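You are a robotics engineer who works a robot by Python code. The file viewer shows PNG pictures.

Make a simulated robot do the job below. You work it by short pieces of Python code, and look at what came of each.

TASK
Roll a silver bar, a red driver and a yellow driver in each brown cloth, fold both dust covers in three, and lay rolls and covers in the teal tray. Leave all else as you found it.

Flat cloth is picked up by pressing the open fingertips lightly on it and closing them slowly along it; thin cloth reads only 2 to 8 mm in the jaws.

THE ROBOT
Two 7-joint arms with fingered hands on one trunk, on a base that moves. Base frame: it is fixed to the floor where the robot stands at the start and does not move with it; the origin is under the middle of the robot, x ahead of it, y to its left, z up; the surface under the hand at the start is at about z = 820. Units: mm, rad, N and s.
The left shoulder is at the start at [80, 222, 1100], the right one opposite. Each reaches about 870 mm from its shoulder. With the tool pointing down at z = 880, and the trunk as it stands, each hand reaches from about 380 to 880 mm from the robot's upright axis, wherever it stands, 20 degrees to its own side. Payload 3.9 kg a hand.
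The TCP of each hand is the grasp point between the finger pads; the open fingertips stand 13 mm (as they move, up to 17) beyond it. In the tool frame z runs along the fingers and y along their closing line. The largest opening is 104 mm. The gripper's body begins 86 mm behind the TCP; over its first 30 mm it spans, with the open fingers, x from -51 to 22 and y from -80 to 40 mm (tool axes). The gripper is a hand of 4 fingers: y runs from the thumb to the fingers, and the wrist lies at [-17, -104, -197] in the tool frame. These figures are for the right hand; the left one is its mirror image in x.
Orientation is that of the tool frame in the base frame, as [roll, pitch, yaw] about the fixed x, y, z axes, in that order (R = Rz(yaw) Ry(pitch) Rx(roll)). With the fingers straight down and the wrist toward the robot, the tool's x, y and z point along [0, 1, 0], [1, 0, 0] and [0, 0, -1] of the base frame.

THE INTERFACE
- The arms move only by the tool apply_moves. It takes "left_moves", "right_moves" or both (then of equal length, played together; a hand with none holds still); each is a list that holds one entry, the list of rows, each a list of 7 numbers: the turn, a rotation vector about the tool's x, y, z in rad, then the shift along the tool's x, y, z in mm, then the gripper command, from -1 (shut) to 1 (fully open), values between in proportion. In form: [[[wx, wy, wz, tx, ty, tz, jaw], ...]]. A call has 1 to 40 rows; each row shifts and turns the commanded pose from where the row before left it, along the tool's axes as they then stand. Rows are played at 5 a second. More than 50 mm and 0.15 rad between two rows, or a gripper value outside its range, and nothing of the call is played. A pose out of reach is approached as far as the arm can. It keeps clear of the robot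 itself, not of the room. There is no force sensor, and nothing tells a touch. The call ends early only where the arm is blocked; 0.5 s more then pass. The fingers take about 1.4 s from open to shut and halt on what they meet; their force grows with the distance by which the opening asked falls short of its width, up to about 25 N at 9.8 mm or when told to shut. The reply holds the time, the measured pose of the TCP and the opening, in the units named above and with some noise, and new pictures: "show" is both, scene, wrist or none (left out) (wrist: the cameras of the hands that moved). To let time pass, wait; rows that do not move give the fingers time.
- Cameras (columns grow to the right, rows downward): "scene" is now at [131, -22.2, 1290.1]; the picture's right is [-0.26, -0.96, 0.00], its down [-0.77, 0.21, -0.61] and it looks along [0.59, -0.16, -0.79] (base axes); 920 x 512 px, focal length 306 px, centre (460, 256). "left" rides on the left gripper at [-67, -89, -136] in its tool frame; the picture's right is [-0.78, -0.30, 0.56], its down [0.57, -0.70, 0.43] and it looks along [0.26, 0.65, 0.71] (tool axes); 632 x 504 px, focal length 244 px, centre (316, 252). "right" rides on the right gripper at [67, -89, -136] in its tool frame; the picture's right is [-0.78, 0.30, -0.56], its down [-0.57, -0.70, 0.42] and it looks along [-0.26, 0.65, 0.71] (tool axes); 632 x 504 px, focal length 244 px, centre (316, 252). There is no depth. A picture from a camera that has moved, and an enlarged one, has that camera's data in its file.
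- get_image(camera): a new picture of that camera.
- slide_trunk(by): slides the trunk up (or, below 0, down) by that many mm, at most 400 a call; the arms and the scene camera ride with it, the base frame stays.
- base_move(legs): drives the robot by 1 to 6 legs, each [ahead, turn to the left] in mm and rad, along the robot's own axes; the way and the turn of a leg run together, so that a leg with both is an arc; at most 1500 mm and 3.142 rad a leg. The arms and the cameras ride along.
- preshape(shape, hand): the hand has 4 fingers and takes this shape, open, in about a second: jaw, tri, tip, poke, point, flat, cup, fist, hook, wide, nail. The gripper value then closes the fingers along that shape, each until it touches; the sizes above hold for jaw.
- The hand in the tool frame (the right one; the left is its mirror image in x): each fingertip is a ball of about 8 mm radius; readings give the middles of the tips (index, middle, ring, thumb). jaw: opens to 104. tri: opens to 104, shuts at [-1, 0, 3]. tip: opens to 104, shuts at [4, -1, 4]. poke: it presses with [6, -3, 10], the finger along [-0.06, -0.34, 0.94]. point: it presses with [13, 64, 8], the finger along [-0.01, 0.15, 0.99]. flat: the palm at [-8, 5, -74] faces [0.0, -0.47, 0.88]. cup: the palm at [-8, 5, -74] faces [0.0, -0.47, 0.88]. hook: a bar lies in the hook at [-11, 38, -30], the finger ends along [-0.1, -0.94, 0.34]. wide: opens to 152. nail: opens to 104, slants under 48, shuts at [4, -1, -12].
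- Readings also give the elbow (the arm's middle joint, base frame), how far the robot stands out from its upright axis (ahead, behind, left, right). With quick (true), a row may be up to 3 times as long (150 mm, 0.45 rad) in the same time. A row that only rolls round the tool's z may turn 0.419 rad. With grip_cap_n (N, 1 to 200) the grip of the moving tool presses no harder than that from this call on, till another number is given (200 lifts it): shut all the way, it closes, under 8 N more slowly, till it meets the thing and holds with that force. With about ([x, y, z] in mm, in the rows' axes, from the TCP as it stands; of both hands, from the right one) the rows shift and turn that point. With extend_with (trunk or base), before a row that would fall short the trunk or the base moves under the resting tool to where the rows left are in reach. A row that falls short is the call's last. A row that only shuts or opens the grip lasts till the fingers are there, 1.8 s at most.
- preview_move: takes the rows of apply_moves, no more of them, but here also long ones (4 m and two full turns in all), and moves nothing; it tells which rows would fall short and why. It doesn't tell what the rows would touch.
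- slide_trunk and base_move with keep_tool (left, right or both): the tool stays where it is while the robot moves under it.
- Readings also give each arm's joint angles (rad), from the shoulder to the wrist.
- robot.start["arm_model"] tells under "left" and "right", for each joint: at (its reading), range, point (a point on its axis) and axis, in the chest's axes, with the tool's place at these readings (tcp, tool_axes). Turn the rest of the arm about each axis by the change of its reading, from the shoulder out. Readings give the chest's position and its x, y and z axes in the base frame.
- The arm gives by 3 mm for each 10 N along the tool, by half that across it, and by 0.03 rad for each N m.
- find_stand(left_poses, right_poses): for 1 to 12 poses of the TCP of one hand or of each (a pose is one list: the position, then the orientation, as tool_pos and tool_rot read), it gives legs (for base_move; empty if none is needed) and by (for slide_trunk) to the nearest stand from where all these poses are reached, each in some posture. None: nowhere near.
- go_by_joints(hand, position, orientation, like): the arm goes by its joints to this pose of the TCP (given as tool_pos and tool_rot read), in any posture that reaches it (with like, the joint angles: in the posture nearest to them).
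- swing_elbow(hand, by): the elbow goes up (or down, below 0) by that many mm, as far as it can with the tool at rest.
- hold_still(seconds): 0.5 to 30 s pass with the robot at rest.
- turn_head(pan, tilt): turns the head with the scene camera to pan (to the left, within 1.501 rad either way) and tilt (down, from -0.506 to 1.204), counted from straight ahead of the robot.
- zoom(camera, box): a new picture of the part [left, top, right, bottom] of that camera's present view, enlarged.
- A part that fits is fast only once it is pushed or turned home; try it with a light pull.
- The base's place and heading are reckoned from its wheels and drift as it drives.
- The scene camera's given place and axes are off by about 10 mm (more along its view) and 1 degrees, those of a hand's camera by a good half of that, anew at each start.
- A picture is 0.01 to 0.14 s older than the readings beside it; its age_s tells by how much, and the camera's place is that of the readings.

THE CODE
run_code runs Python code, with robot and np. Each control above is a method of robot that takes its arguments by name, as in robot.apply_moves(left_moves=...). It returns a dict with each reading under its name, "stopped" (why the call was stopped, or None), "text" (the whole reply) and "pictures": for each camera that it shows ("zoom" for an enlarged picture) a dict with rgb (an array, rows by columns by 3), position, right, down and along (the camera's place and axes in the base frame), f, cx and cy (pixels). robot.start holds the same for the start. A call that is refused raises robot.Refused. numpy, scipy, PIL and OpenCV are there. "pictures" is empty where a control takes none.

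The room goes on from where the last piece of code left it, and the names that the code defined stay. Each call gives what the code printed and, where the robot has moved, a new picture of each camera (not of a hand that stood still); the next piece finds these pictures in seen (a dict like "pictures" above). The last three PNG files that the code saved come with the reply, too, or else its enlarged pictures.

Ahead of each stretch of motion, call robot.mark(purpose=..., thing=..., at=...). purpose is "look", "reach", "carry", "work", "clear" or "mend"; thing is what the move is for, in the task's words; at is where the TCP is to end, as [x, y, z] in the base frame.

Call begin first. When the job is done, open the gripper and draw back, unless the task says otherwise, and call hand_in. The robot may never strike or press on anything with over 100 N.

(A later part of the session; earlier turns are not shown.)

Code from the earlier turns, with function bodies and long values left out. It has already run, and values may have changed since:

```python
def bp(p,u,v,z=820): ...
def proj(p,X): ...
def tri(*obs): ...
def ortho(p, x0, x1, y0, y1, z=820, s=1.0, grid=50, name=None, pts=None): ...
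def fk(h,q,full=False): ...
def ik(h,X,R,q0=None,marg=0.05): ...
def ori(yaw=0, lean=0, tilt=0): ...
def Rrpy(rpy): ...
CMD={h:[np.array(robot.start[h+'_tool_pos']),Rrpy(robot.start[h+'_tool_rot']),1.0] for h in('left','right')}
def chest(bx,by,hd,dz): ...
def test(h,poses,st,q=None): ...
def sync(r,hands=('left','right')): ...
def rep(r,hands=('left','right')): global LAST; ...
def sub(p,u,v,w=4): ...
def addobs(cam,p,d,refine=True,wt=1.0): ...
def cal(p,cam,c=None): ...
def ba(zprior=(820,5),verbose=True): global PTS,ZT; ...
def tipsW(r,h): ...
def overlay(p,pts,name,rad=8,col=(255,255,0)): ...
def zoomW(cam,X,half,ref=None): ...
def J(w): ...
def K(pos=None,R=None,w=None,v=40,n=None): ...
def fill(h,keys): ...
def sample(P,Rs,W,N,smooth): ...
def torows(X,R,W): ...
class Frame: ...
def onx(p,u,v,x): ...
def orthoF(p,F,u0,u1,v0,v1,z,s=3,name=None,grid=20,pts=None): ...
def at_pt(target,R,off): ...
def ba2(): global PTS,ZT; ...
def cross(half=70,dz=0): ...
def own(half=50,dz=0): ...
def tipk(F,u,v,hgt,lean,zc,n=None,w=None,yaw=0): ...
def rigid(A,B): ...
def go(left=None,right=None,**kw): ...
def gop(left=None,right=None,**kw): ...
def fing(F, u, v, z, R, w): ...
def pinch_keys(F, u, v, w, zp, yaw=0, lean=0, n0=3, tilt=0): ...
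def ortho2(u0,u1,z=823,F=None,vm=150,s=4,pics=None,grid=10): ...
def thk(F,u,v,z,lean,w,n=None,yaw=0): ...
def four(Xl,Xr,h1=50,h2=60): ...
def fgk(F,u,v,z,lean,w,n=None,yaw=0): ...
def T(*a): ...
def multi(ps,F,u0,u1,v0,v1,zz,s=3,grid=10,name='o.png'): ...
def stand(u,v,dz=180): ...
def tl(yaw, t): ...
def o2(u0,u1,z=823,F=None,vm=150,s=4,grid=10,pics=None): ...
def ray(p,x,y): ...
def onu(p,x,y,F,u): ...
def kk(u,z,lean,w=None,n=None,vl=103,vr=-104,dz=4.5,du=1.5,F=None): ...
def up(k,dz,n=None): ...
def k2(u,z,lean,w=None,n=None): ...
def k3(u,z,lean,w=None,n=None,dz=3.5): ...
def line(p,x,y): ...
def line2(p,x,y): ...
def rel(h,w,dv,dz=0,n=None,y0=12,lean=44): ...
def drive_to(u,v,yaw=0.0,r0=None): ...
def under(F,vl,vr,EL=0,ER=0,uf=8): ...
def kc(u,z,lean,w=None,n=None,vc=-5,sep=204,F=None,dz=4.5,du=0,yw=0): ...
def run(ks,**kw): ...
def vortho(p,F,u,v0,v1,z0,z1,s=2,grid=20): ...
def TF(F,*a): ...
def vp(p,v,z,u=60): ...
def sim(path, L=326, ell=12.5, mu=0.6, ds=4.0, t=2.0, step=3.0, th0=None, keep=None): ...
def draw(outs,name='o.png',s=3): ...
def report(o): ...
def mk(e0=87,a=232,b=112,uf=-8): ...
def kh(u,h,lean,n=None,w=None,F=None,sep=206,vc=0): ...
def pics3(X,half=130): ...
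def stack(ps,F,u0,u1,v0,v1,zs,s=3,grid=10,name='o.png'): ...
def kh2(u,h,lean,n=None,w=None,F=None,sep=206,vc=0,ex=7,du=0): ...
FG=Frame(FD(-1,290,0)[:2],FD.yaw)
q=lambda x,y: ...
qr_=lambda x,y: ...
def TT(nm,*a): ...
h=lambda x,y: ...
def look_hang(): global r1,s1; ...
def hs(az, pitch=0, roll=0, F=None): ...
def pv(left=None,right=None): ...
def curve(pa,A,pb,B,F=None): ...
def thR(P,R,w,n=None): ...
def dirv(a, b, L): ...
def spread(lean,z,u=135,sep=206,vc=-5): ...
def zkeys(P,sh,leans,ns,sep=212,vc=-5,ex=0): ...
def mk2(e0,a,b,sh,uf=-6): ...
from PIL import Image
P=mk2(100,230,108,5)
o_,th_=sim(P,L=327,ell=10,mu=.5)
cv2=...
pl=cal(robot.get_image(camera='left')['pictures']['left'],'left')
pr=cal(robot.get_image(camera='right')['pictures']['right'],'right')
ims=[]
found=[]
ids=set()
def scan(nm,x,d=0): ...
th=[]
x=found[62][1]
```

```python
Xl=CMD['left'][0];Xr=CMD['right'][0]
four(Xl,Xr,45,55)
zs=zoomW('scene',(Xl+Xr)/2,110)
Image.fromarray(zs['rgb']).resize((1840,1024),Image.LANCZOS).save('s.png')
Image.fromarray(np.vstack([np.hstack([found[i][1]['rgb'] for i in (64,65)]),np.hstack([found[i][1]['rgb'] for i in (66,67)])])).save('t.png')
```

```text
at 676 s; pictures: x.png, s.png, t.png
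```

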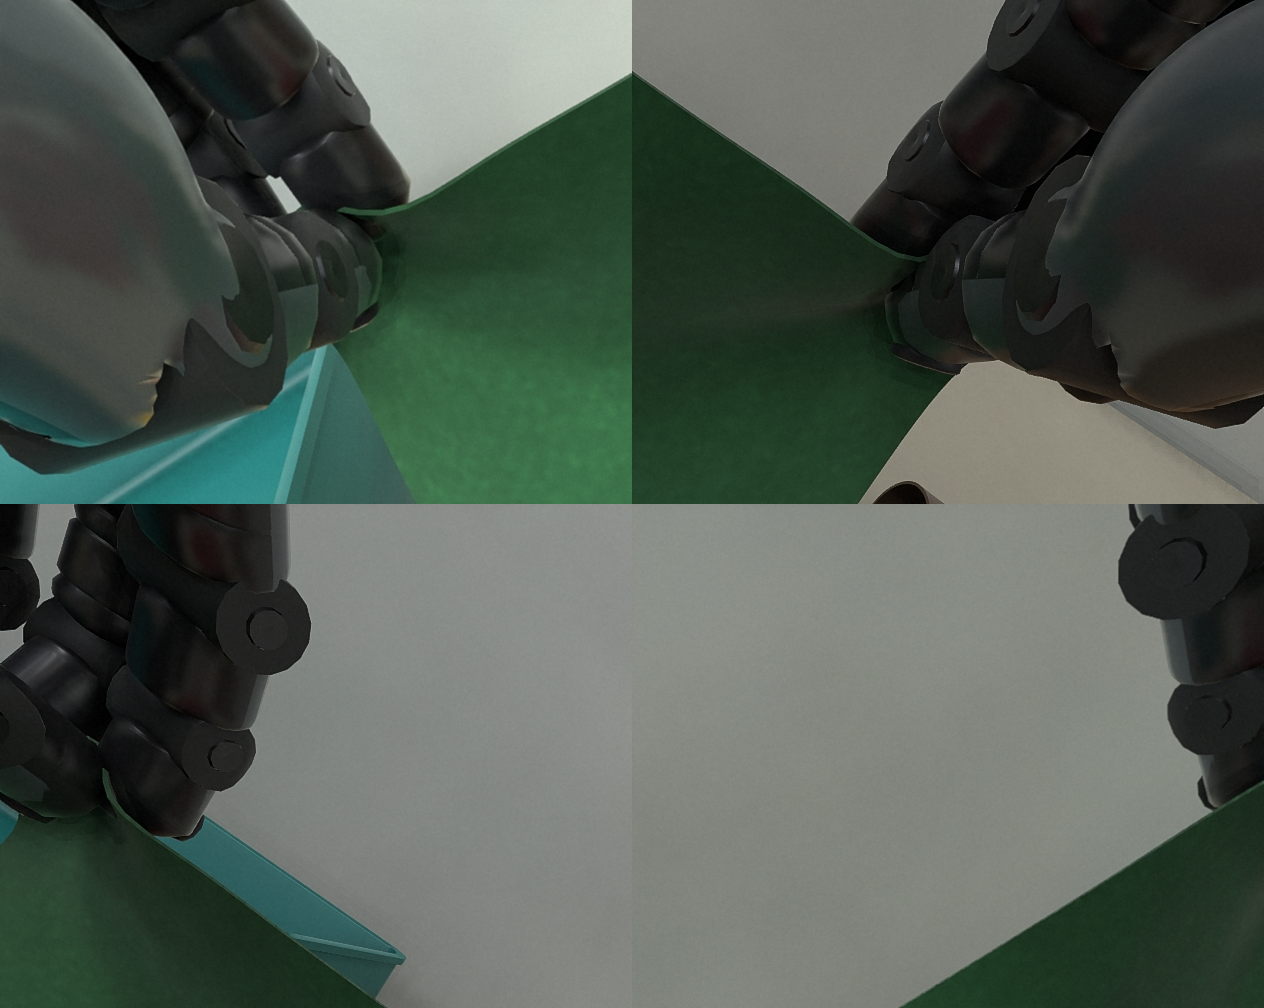

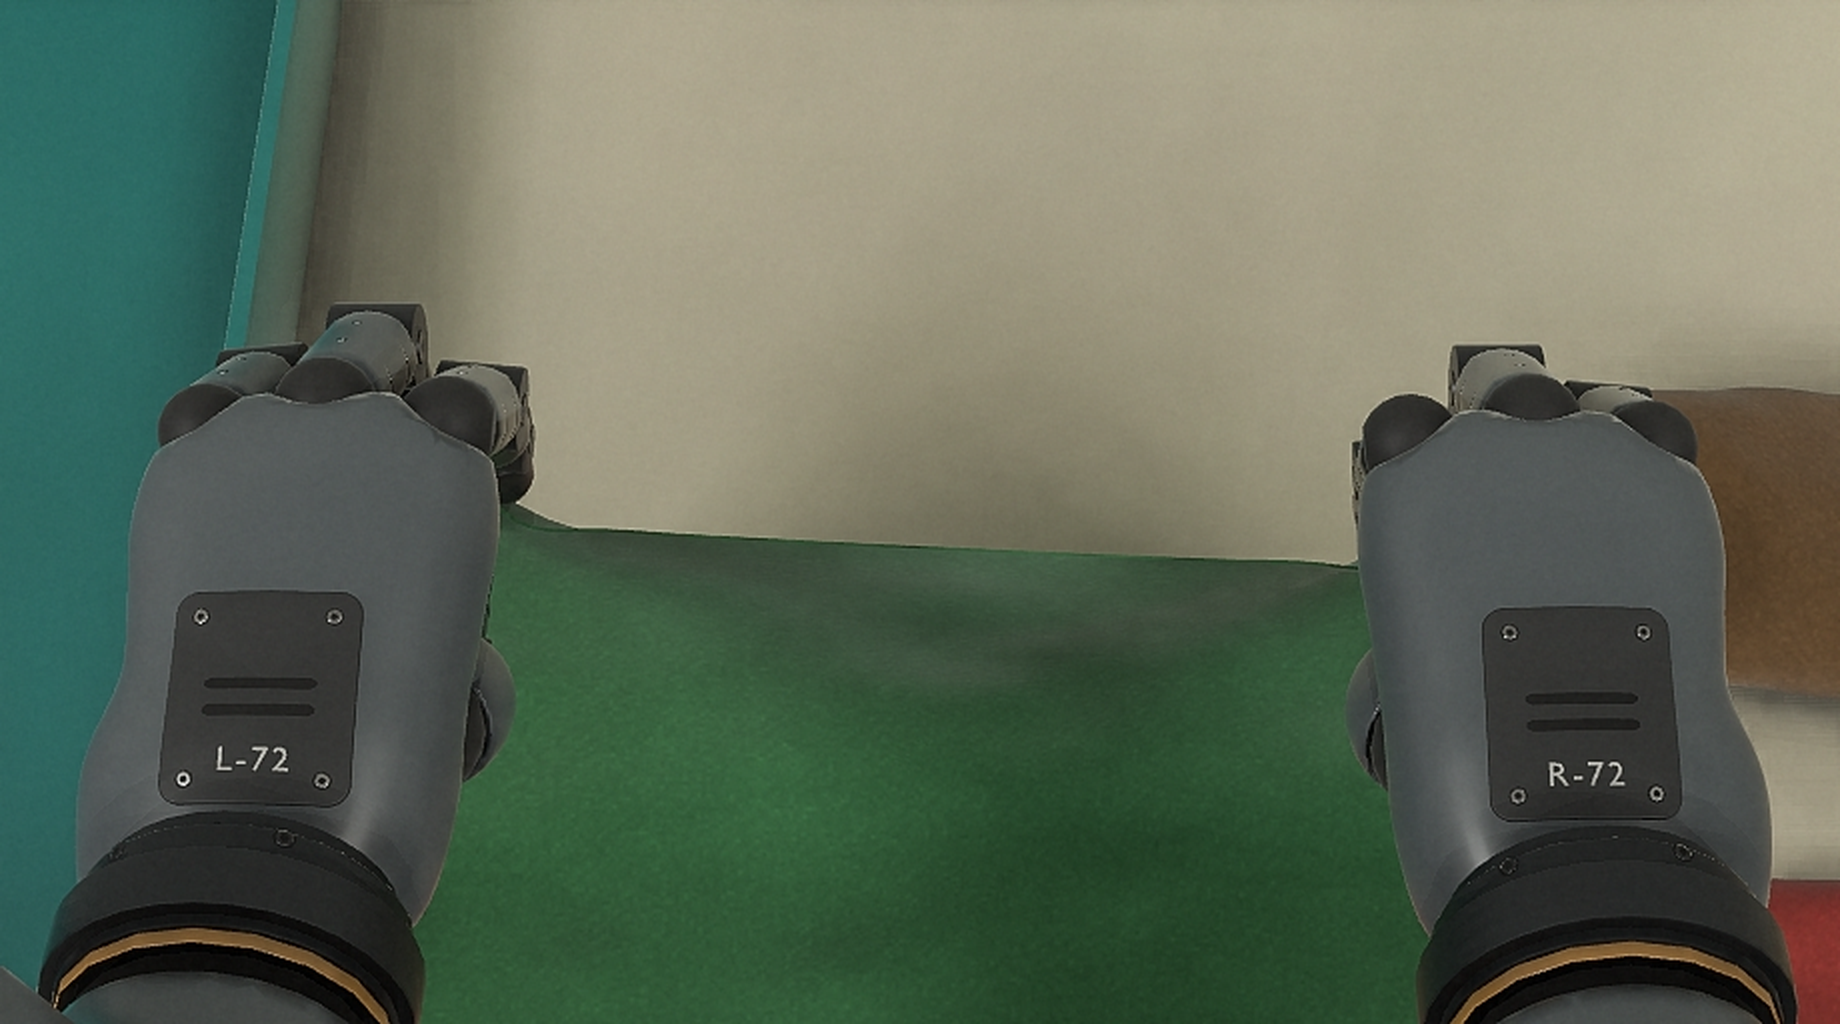

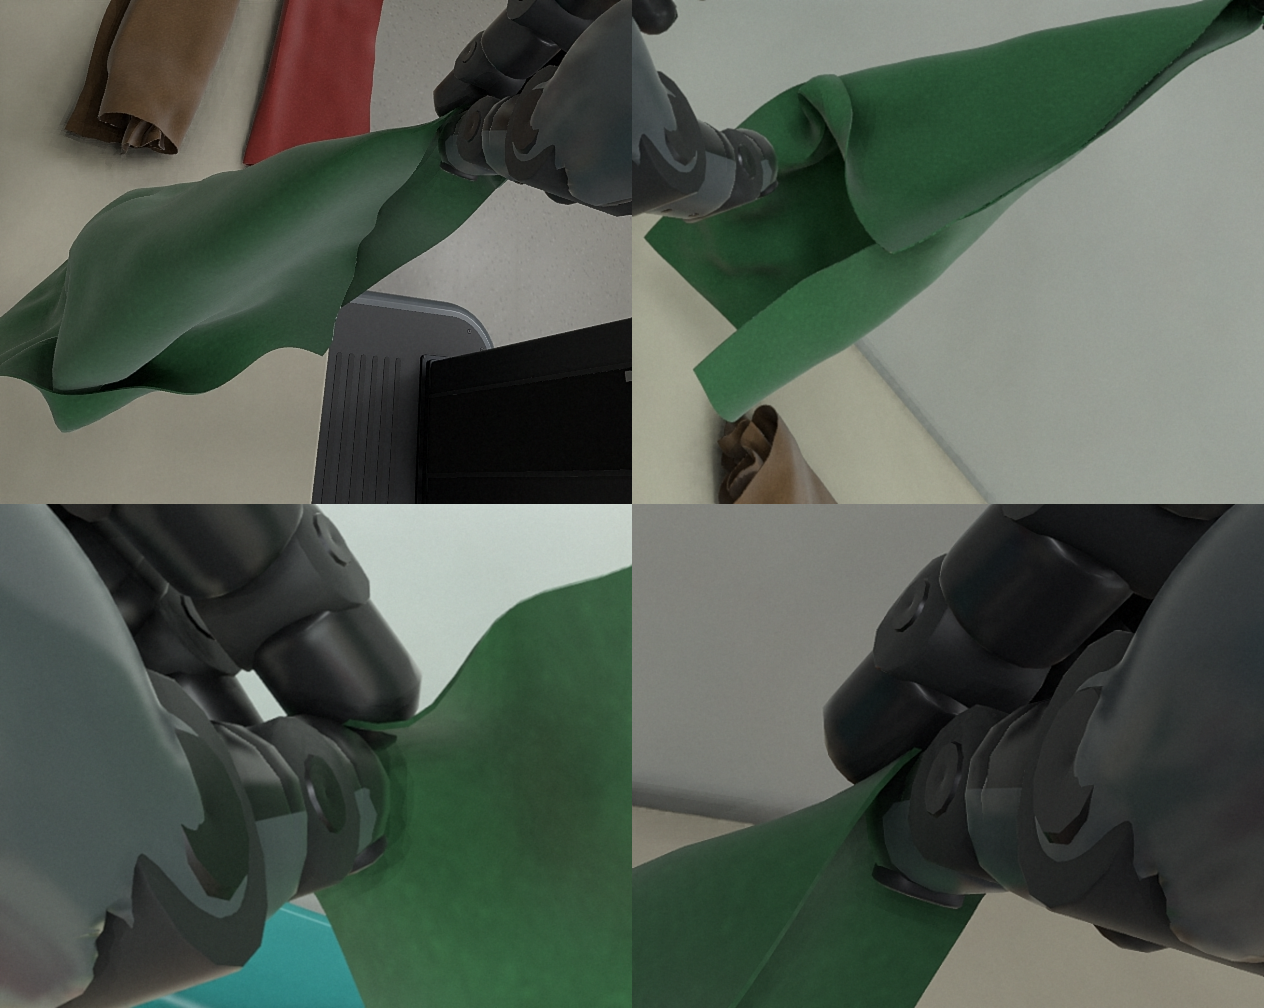

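```python
Pb=[(87,163,-40),(35,200,-40),(-12,216,-40),(-42,212,-40)]
kb=[kc(u_,818+h_,l_,n=n_,vc=-5,sep=212,F=FG) for (u_,h_,l_),n_ in zip(Pb,[3,3,3,3])]
print(pv([k[0] for k in kb],[k[1] for k in kb]))
robot.mark(purpose="mend",thing="green dust cover",at=[float(x) for x in kb[-1][0]['pos']])
r=run(kb)
sc=zoomW('scene',FG(55,-5,830),130)
Image.fromarray(sc['rgb']).resize((1840,1024),Image.LANCZOS).save('s.png')
orthoF(sc,FG,-30,150,-170,170,823,s=4,name='o.png',grid=10)
```

```text
every row is in reach
t 684.0 stopped None chest [-81.5, 183.3, 1396.7]
  left [ 271.   265.4 1029.6] d [-2.35 -0.39 -0.4 ] dR [-0.1 -0.  -0.1] w 3.9 elb [-222.8, 465.9, 1230.9] q [-0.997, 0.311, -0.492, 2.496, 1.911, 0.304, -1.977]
    tips [[-7.2, 6.6, 3.6], [10.2, 8.7, 2.8], [29.8, 5.3, 1.3], [0.5, -1.8, 0.1]] z [1031.1, 1033.0, 1032.0, 1028.4]
  right [ 248.    55.4 1033.8] d [ 0.37  0.05 -0.7 ] dR [ 0.1 -0.4  0.1] w 0.0 elb [76.1, -259.0, 1228.9] q [0.567, 0.892, -1.953, 2.164, -0.998, -1.752, 2.061]
    tips [[7.3, 0.3, 3.3], [-11.0, 5.4, 6.4], [-29.5, 1.3, 1.2], [-4.3, -5.2, 3.4]] z [1031.5, 1032.4, 1033.6, 1027.8]
at 685 s; pictures: scene, right, left, s.png, o.png
```

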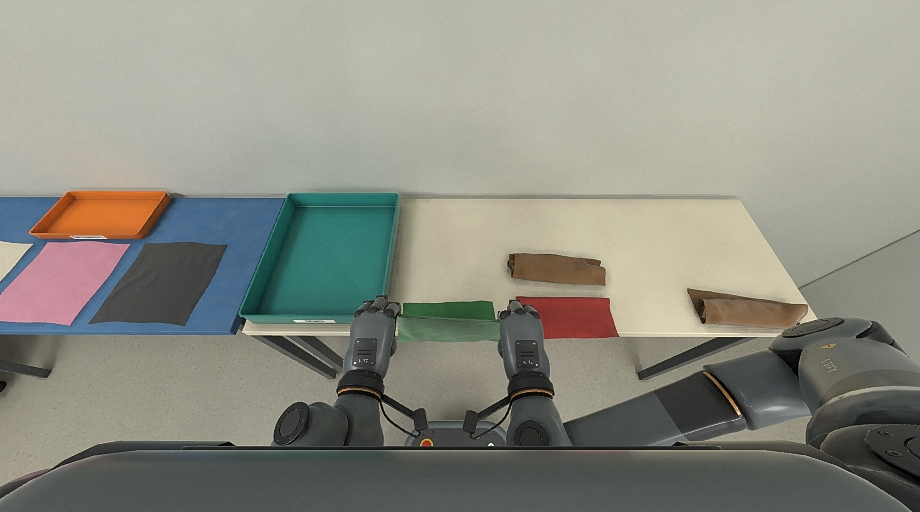

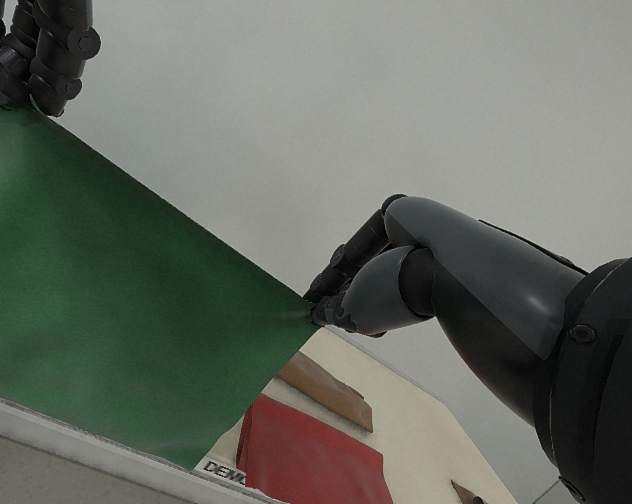

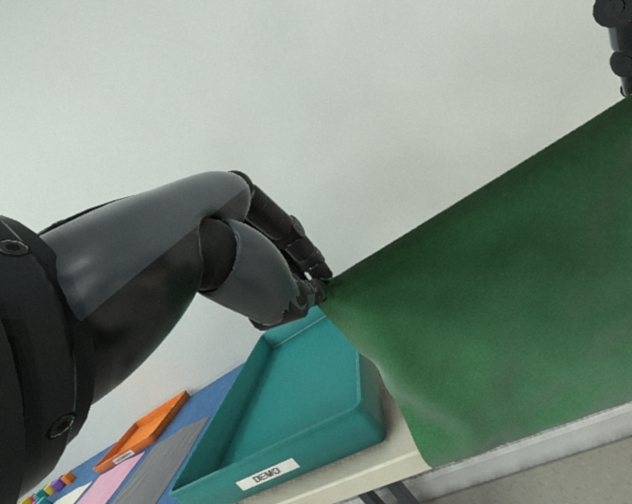

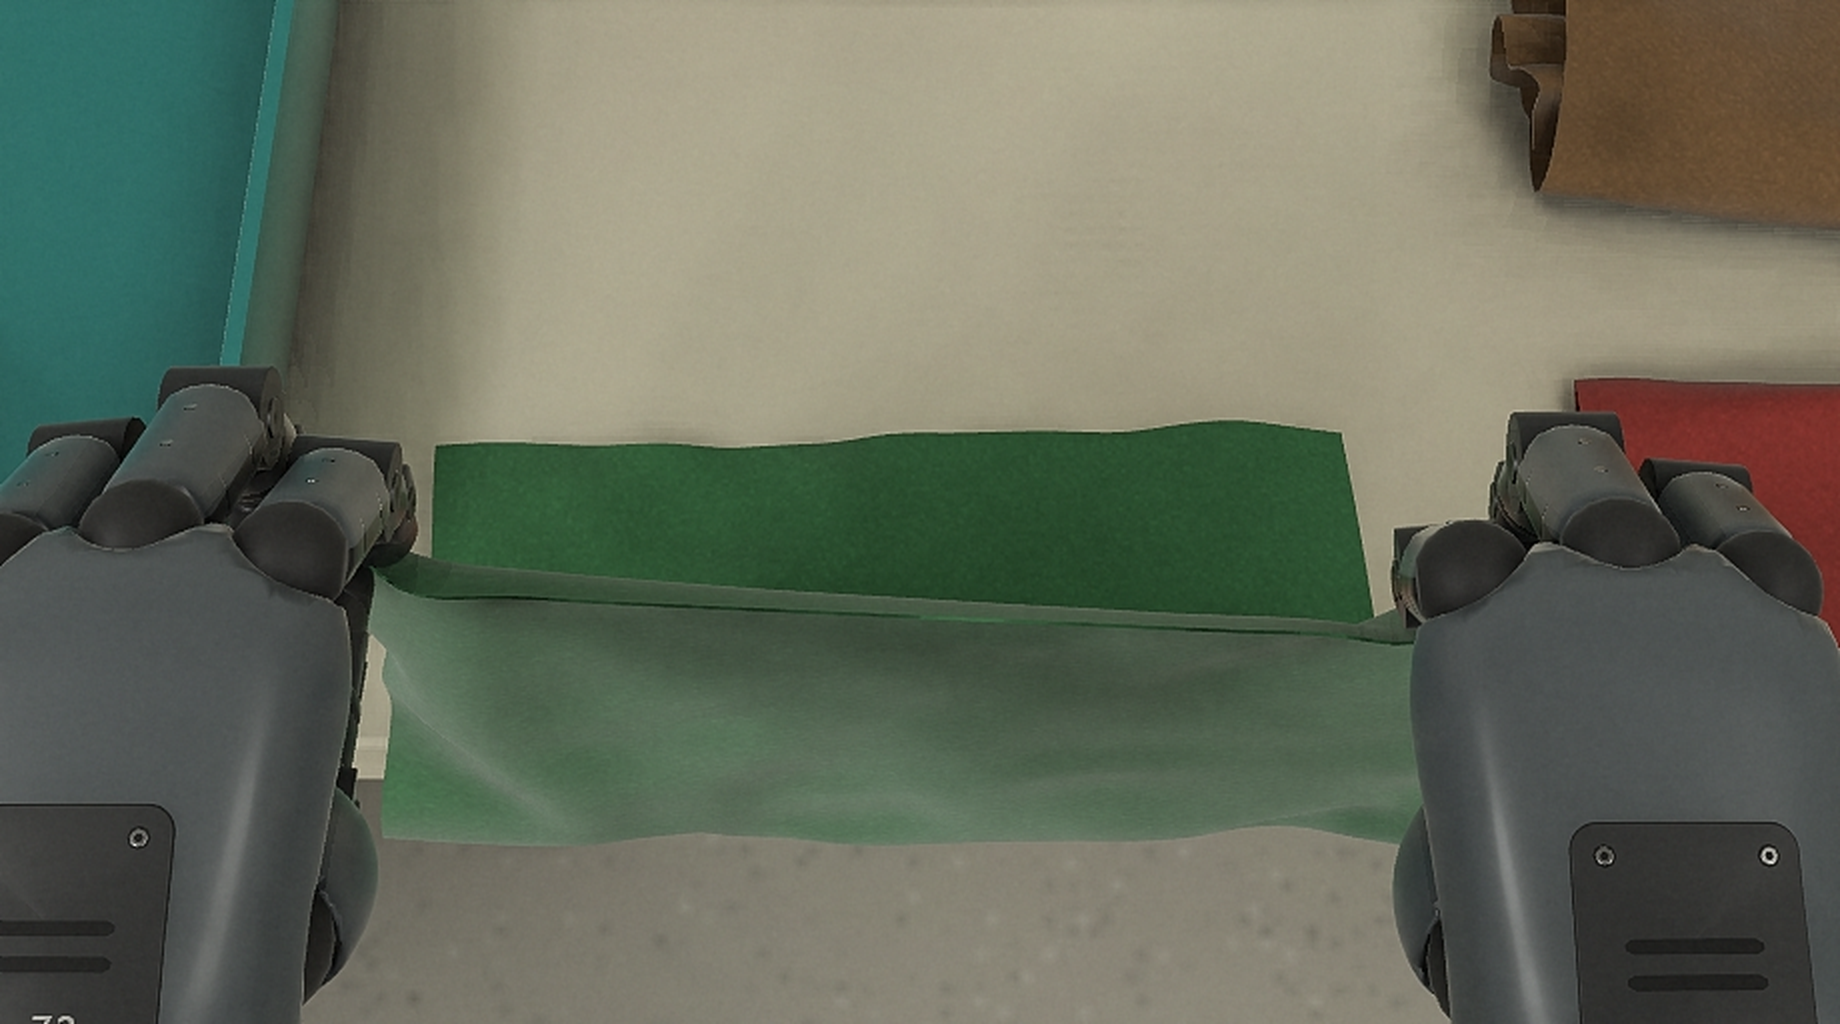

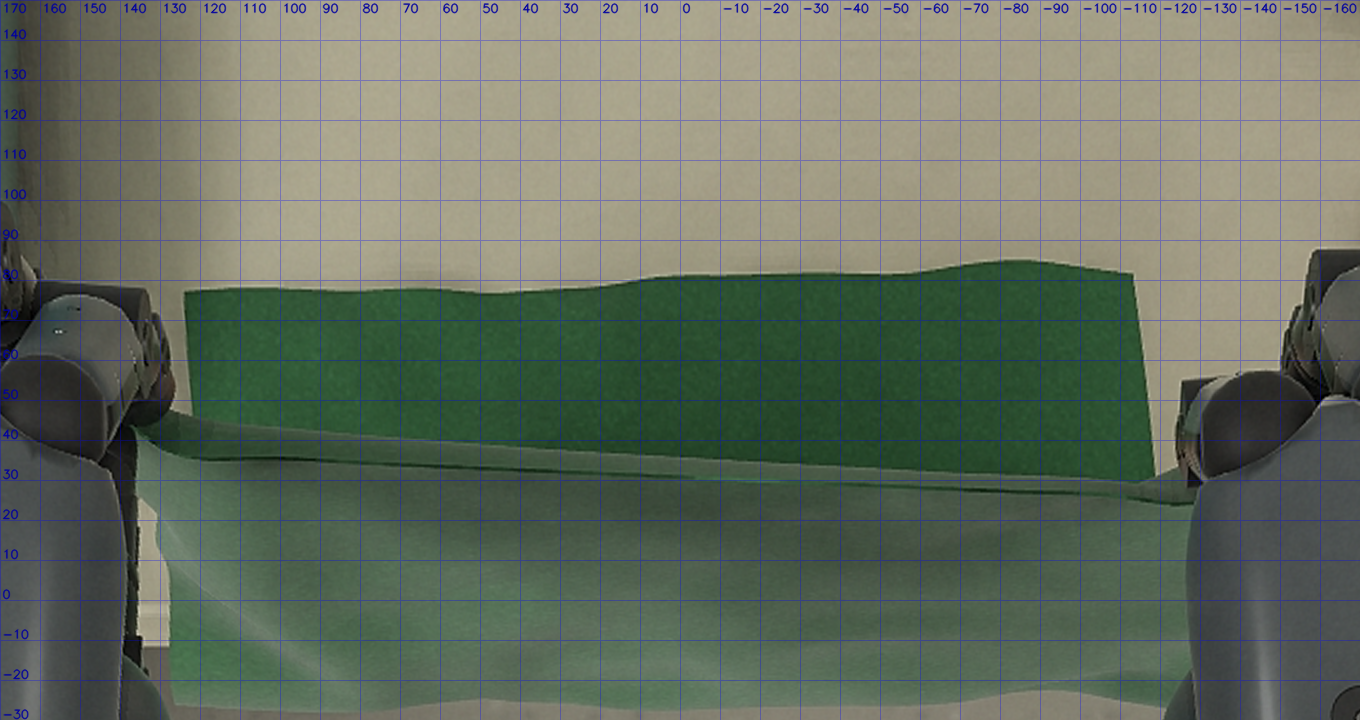

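```python
import matplotlib
hist=P[:8]+Pb
res={}
for L_ in (304,310,316):
    oo,tt=sim(hist,L=L_,ell=10,mu=.5);res[L_]=(oo,tt)
    Q=oo[7];j=Q[40:,0].argmin()+40
    Q2=oo[-1];sil=(-255+(Q2[25:,0]+255)*752/(752-Q2[25:,1])).min()
    Q4=oo[4];sil4=(-255+(Q4[25:,0]+255)*752/(752-Q4[25:,1])).min()
    print(L_,'fold1@7',Q[j].round(1),'E0',Q[-1].round(1),'E0 now',Q2[-1].round(1),'sil now',sil.round(1),'sil4',sil4.round(1),'low',Q2[:,1].min().round(1))
```

```text
Traceback (most recent call last):
  File "code266", line 1, in <module>
    import matplotlib
ModuleNotFoundError: No module named 'matplotlib'
at 685 s; pictures: none, as the robot has not moved
```

```python
hist=P[:8]+Pb
res={}
for L_ in (304,310,316):
    oo,tt=sim(hist,L=L_,ell=10,mu=.5);res[L_]=(oo,tt)
    Q=oo[7];j=Q[40:,0].argmin()+40
    Q2=oo[-1];sil=(-255+(Q2[25:,0]+255)*752/(752-Q2[25:,1])).min()
    Q4=oo[4];sil4=(-255+(Q4[25:,0]+255)*752/(752-Q4[25:,1])).min()
    print(L_,'fold1@7',Q[j].round(1),'E0',Q[-1].round(1),'E0 now',Q2[-1].round(1),'sil now',sil.round(1),'sil4',sil4.round(1),'low',Q2[:,1].min().round(1))
```

```text
304 fold1@7 [0.5 4.8] E0 [78.8  0.9] E0 now [79.  1.] sil now -16.2 sil4 -4.4 low 1.0
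310 fold1@7 [-2.8  6.2] E0 [81.6  1. ] E0 now [74.8  1. ] sil now -23.4 sil4 -7.1 low -2.3
316 fold1@7 [2.5 5.2] E0 [92.7  1. ] E0 now [91.4  1. ] sil now -15.9 sil4 -3.8 low 1.0
at 685 s; pictures: none, as the robot has not moved
```

```python
oo,tt=sim(hist,L=308,ell=10,mu=.5);print(oo[-1][-1],oo[-1][:,1].min())
def mk3(a,b,s1=0,s2=0,uf=-14):
    return [(-42,212,-40),(-22+s1,a,-40),(20+s1,a-22,-40),(66+(s1+s2)/2,(a-22+b)/2+8,-40),(106+s2,b+10,-40),(85+s2,b-12,-40),(36+s2,54,-38),(uf,18,-32)]
def draw(os_,name='t.png',s=4):
    im=np.full((int(260*s),int(260*s),3),255,'u1');f=lambda q:(int((q[0]+80)*s),int((230-q[1])*s))
    cv2.rectangle(im,f((0,0)),f((180,-25)),(220,220,200),-1)
    for i,Q in enumerate(os_):
        cv2.polylines(im,[np.array([f(q) for q in Q])],False,[(200,0,0),(0,150,0),(0,0,200)][i%3],1,cv2.LINE_AA)
    Image.fromarray(im).save(name)
for args in [(206,100,0,0),(202,100,0,0),(198,100,0,0),(202,100,-4,-3),(200,98,0,3)]:
    o3,t3=sim(mk3(*args),L=308,ell=10,mu=.5,th0=tt);print(args,{k:float(v) for k,v in report(o3).items()},'low',o3[-1][:,1].min().round(1))
    if args==(202,100,0,0): draw(o3)
```

```text
[78.84  0.99] 0.21566296662669515
(206, 100, 0, 0) {'pinch': -14.0, 'fold2': 70.1, 'fold1': -12.5, 'E0': 77.7, 'top': 12.1} low -27.0
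(202, 100, 0, 0) {'pinch': -14.0, 'fold2': 69.5, 'fold1': -12.8, 'E0': 77.0, 'top': 12.0} low -27.7
(198, 100, 0, 0) {'pinch': -14.0, 'fold2': 65.4, 'fold1': -13.6, 'E0': 69.7, 'top': 12.0} low -35.5
(202, 100, -4, -3) {'pinch': -14.0, 'fold2': 67.6, 'fold1': -12.9, 'E0': 78.6, 'top': 11.8} low -28.5
(200, 98, 0, 3) {'pinch': -14.0, 'fold2': 67.1, 'fold1': -13.1, 'E0': 73.8, 'top': 12.1} low -31.8
at 685 s; pictures: t.png
```

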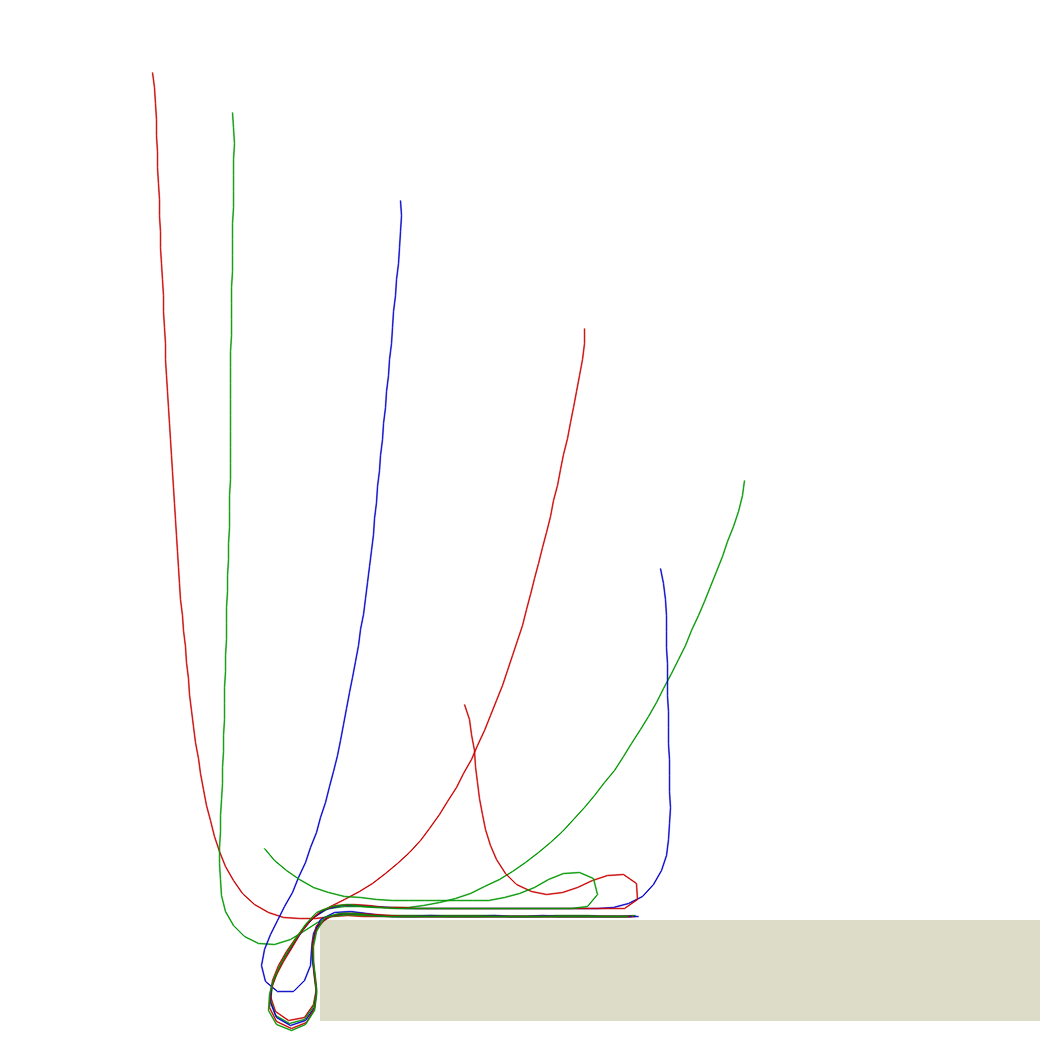

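```python
for args in [(214,104,0,0),(218,106,0,0),(222,108,0,0),(218,108,4,4)]:
    o3,t3=sim(mk3(*args),L=308,ell=10,mu=.5,th0=tt);print(args,{k:float(v) for k,v in report(o3).items()},'low',o3[-1][:,1].min().round(1))
    if args==(218,106,0,0): draw(o3)
def mk4(e0,a,b,s1=5,s2=0,uf=0,L=308):
    return [(-42,212,-40),(0,256,-42),(60,302,-45),(e0+6,L+14,-45),(e0,L+4,-45),(e0-27,L-18,-45),(e0-64,L-51,-45),(-22+s1,a+12,-40),(-6+s1,a-6,-40),(35+s1,a-28,-40),(80+(s1+s2)/2,(a-28+b)/2+8,-40),(120+s2,b+10,-40),(98+s2,b-12,-40),(47+s2,55,-38),(uf,20,-32)]
for args in [(98,216,101,5,0),(100,218,102,5,2),(96,216,102,4,0)]:
    o3,t3=sim(mk4(*args),L=308,ell=10,mu=.5,th0=tt);print(args,{k:float(v) for k,v in report(o3).items()},'low',o3[-1][:,1].min().round(1))
draw(o3,'o.png')
```

```text
(214, 104, 0, 0) {'pinch': -14.0, 'fold2': 73.5, 'fold1': -12.2, 'E0': 78.3, 'top': 12.0} low -23.2
(218, 106, 0, 0) {'pinch': -14.0, 'fold2': 74.6, 'fold1': -12.4, 'E0': 78.6, 'top': 12.1} low -22.1
(222, 108, 0, 0) {'pinch': -14.0, 'fold2': 77.1, 'fold1': -12.3, 'E0': 76.9, 'top': 11.9} low -19.9
(218, 108, 4, 4) {'pinch': -14.0, 'fold2': 77.7, 'fold1': -12.3, 'E0': 77.0, 'top': 12.0} low -19.4
(98, 216, 101, 5, 0) {'pinch': 0.0, 'fold2': 100.1, 'fold1': 4.6, 'E0': 102.1, 'top': 12.2} low 0.9
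(100, 218, 102, 5, 2) {'pinch': 0.0, 'fold2': 101.0, 'fold1': 6.2, 'E0': 103.4, 'top': 12.1} low 0.9
(96, 216, 102, 4, 0) {'pinch': 0.0, 'fold2': 98.9, 'fold1': 2.6, 'E0': 99.7, 'top': 12.0} low 0.9
at 685 s; pictures: t.png, o.png
```

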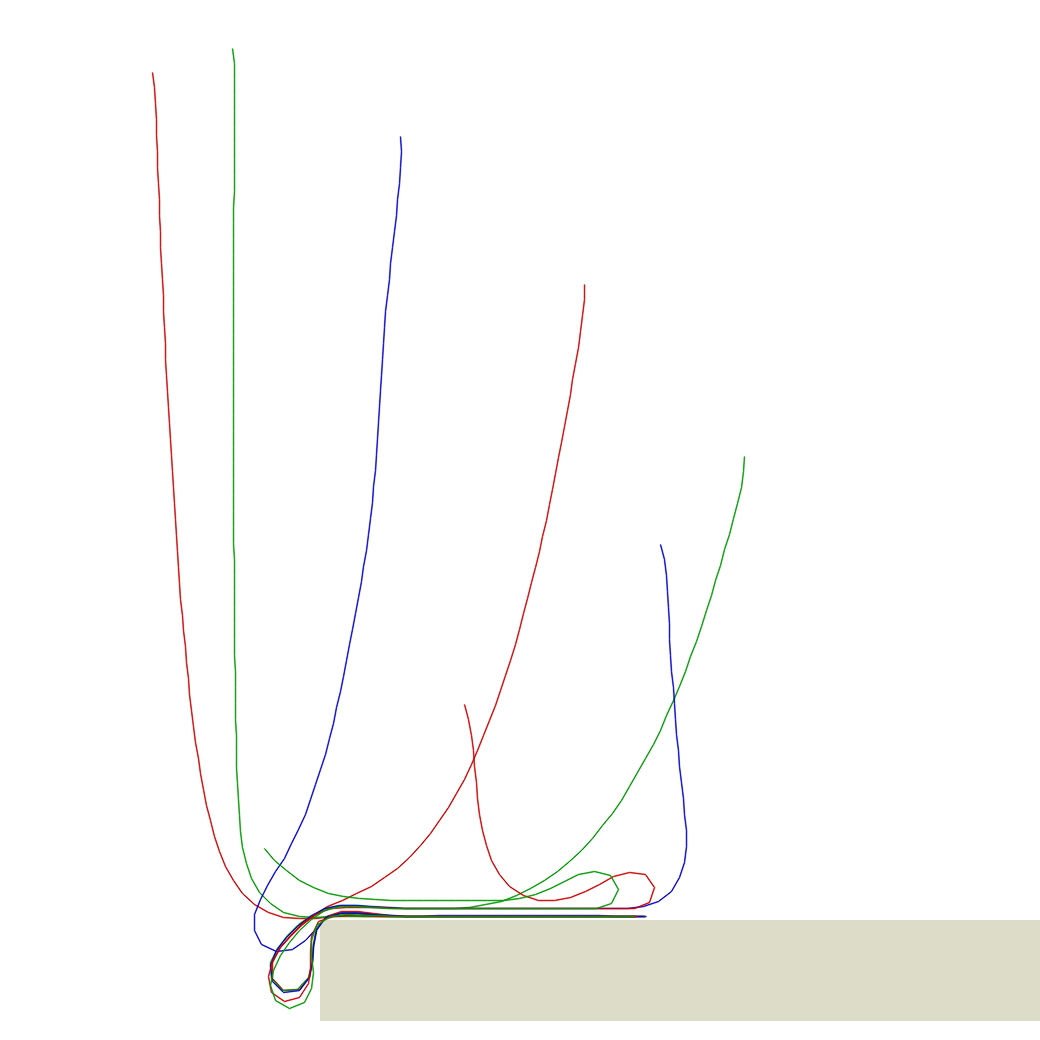

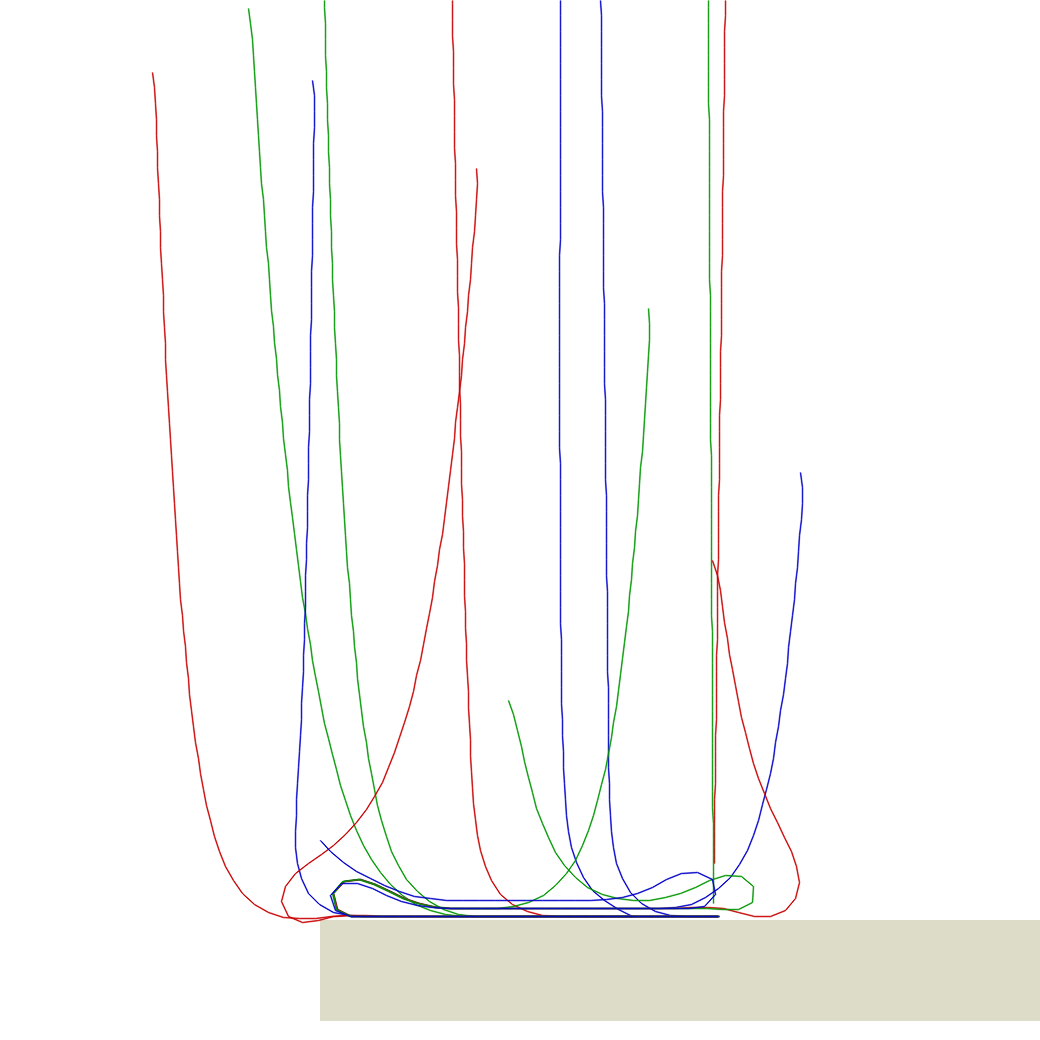

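```python
P=mk4(96,215,101,4,3,7)
o_,t3=sim(P,L=308,ell=10,mu=.5,th0=tt);print({k:float(v) for k,v in report(o_).items()})
ns=[3,3,3,2,3,3,4,3,4,4,4,3,4,5]
ks=[kc(u_,818+h_,l_,n=n_,vc=-5,sep=212,F=FG) for (u_,h_,l_),n_ in zip(P[1:],ns)]
robot.mark(purpose="mend",thing="green dust cover",at=[float(x) for x in ks[2][0]['pos']])
r=run(ks[:3],quiet=True)
robot.mark(purpose="work",thing="green dust cover",at=[float(x) for x in ks[10][0]['pos']])
r=run(ks[3:11])
ps=pics3(FG(55,-5,830),150)
orthoF(ps[0],FG,-30,130,-170,170,826,s=4,name='s.png',grid=10)
o2(30,160,z=824,F=FG,vm=160,s=4)
```

```text
{'pinch': 7.0, 'fold2': 104.1, 'fold1': 6.9, 'E0': 103.7, 'top': 11.8}
t 695.5 stopped None chest [-81.2, 183.6, 1396.6]
  left [435.8 245.5 929.1] d [-1.33 -0.27  0.1 ] dR [ 0.1 -0.3 -0.1] w 3.9 elb [-57.9, 453.1, 1119.9] q [-0.353, 0.213, -0.379, 1.895, 2.115, 0.347, -1.991]
    tips [[-7.2, 6.6, 3.6], [10.2, 8.7, 2.8], [29.8, 5.3, 1.3], [0.5, -1.8, 0.1]] z [930.6, 932.6, 931.6, 927.9]
  right [412.4  35.5 933.4] d [ 0.99  0.17 -0.1 ] dR [ 0.2 -0.3  0.3] w 0.0 elb [123.1, -219.9, 1220.9] q [0.684, 0.73, -1.799, 1.595, -0.794, -1.351, 2.307]
    tips [[7.3, 0.3, 3.3], [-11.0, 5.4, 6.4], [-29.5, 1.3, 1.2], [-4.3, -5.2, 3.4]] z [931.1, 932.0, 933.2, 927.4]
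at 699 s; pictures: scene, right, left, s.png, o.png
```

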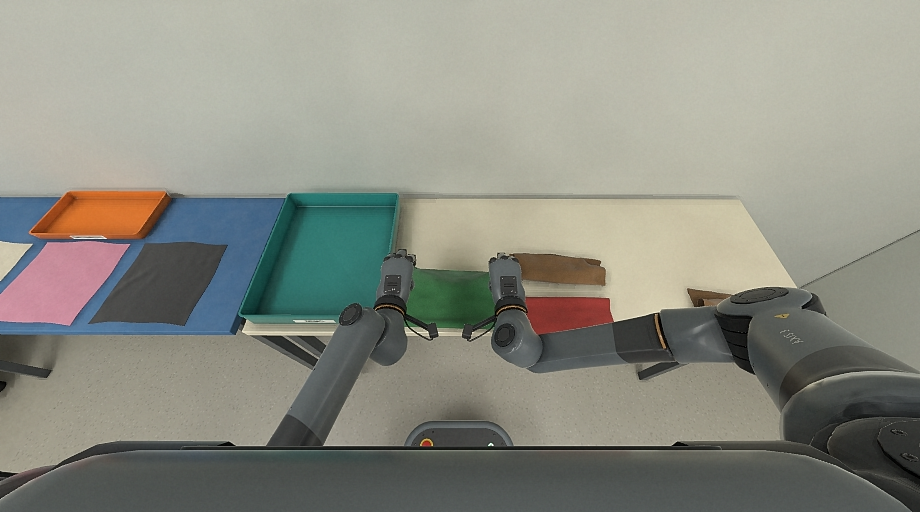

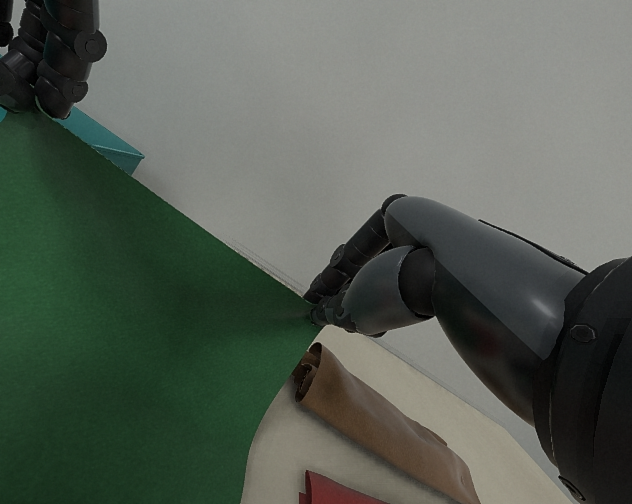

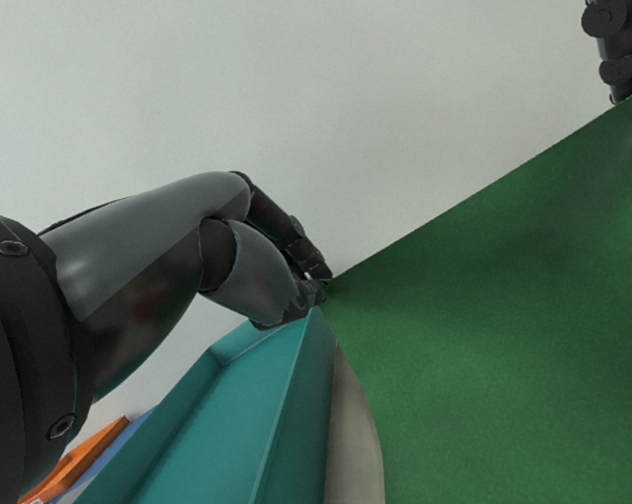

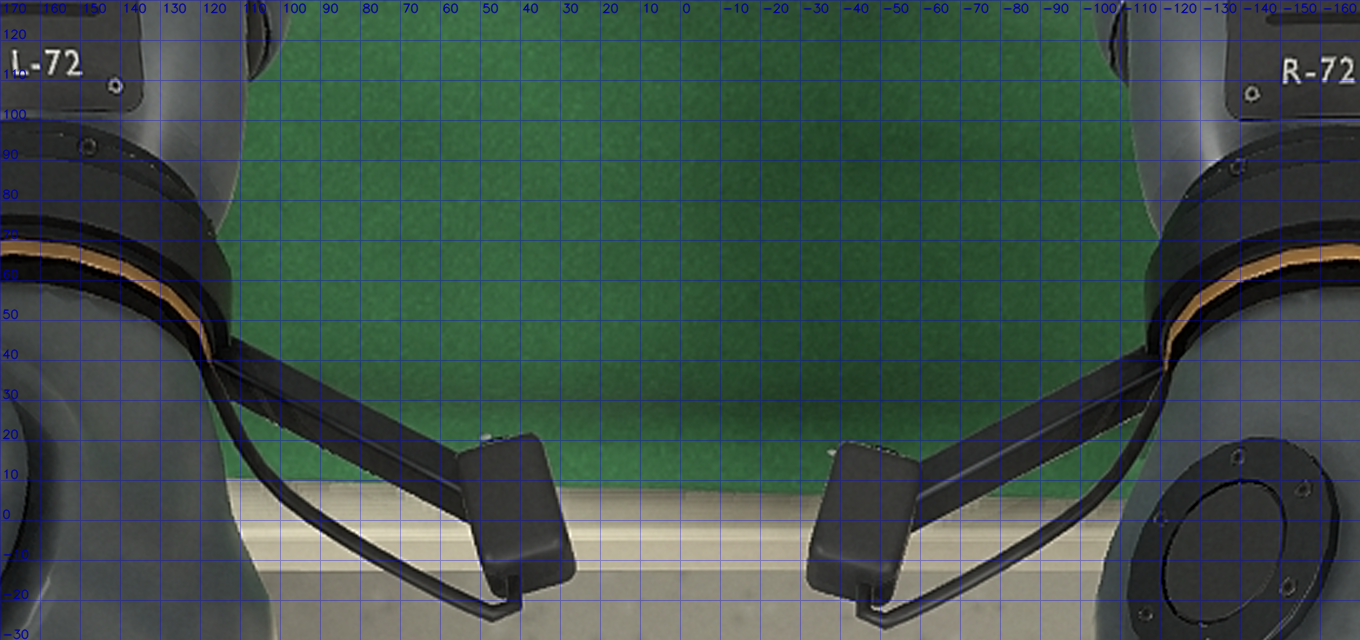

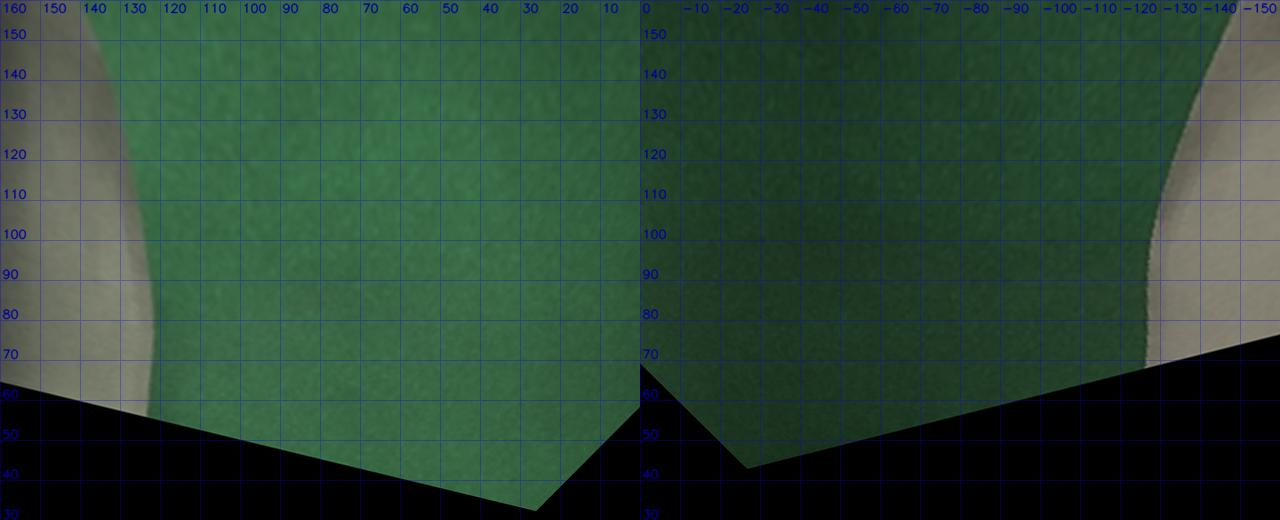

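```python
P2=[(103,89,-40),(55,55,-38),(13,20,-32)]
ks=[kc(u_,818+h_,l_,n=n_,vc=-5,sep=212,F=FG) for (u_,h_,l_),n_ in zip(P2,[3,4,5])]
robot.mark(purpose="work",thing="green dust cover",at=[float(x) for x in ks[-1][0]['pos']])
r=run(ks)
ps=pics3(FG(55,-5,830),130)
orthoF(ps[0],FG,-30,140,-170,170,826,s=4,name='s.png',grid=10)
o2(-30,140,z=826,F=FG,vm=160,s=4)
```

```text
t 703.4 stopped None chest [-81.1, 183.6, 1397.1]
  left [326.9 258.8 837.6] d [-1.05 -0.31 -0.4 ] dR [-0.  -0.2 -0.4] w 3.9 elb [-112.9, 457.2, 1141.0] q [-0.536, 0.234, -0.497, 1.826, 1.728, 0.374, -1.618]
    tips [[-7.2, 6.6, 3.6], [10.2, 8.7, 2.8], [29.8, 5.3, 1.3], [0.5, -1.8, 0.1]] z [838.1, 839.9, 839.3, 836.6]
  right [303.8  48.6 841.7] d [ 1.57 -0.08 -0.8 ] dR [-0.  -0.2  0.2] w 0.0 elb [84.0, -201.1, 1179.9] q [0.515, 0.634, -1.911, 1.492, -0.827, -1.403, 2.384]
    tips [[7.3, 0.3, 3.3], [-11.0, 5.4, 6.4], [-29.5, 1.3, 1.2], [-4.3, -5.2, 3.4]] z [839.1, 839.2, 841.4, 836.1]
at 704 s; pictures: scene, right, left, s.png, o.png
```

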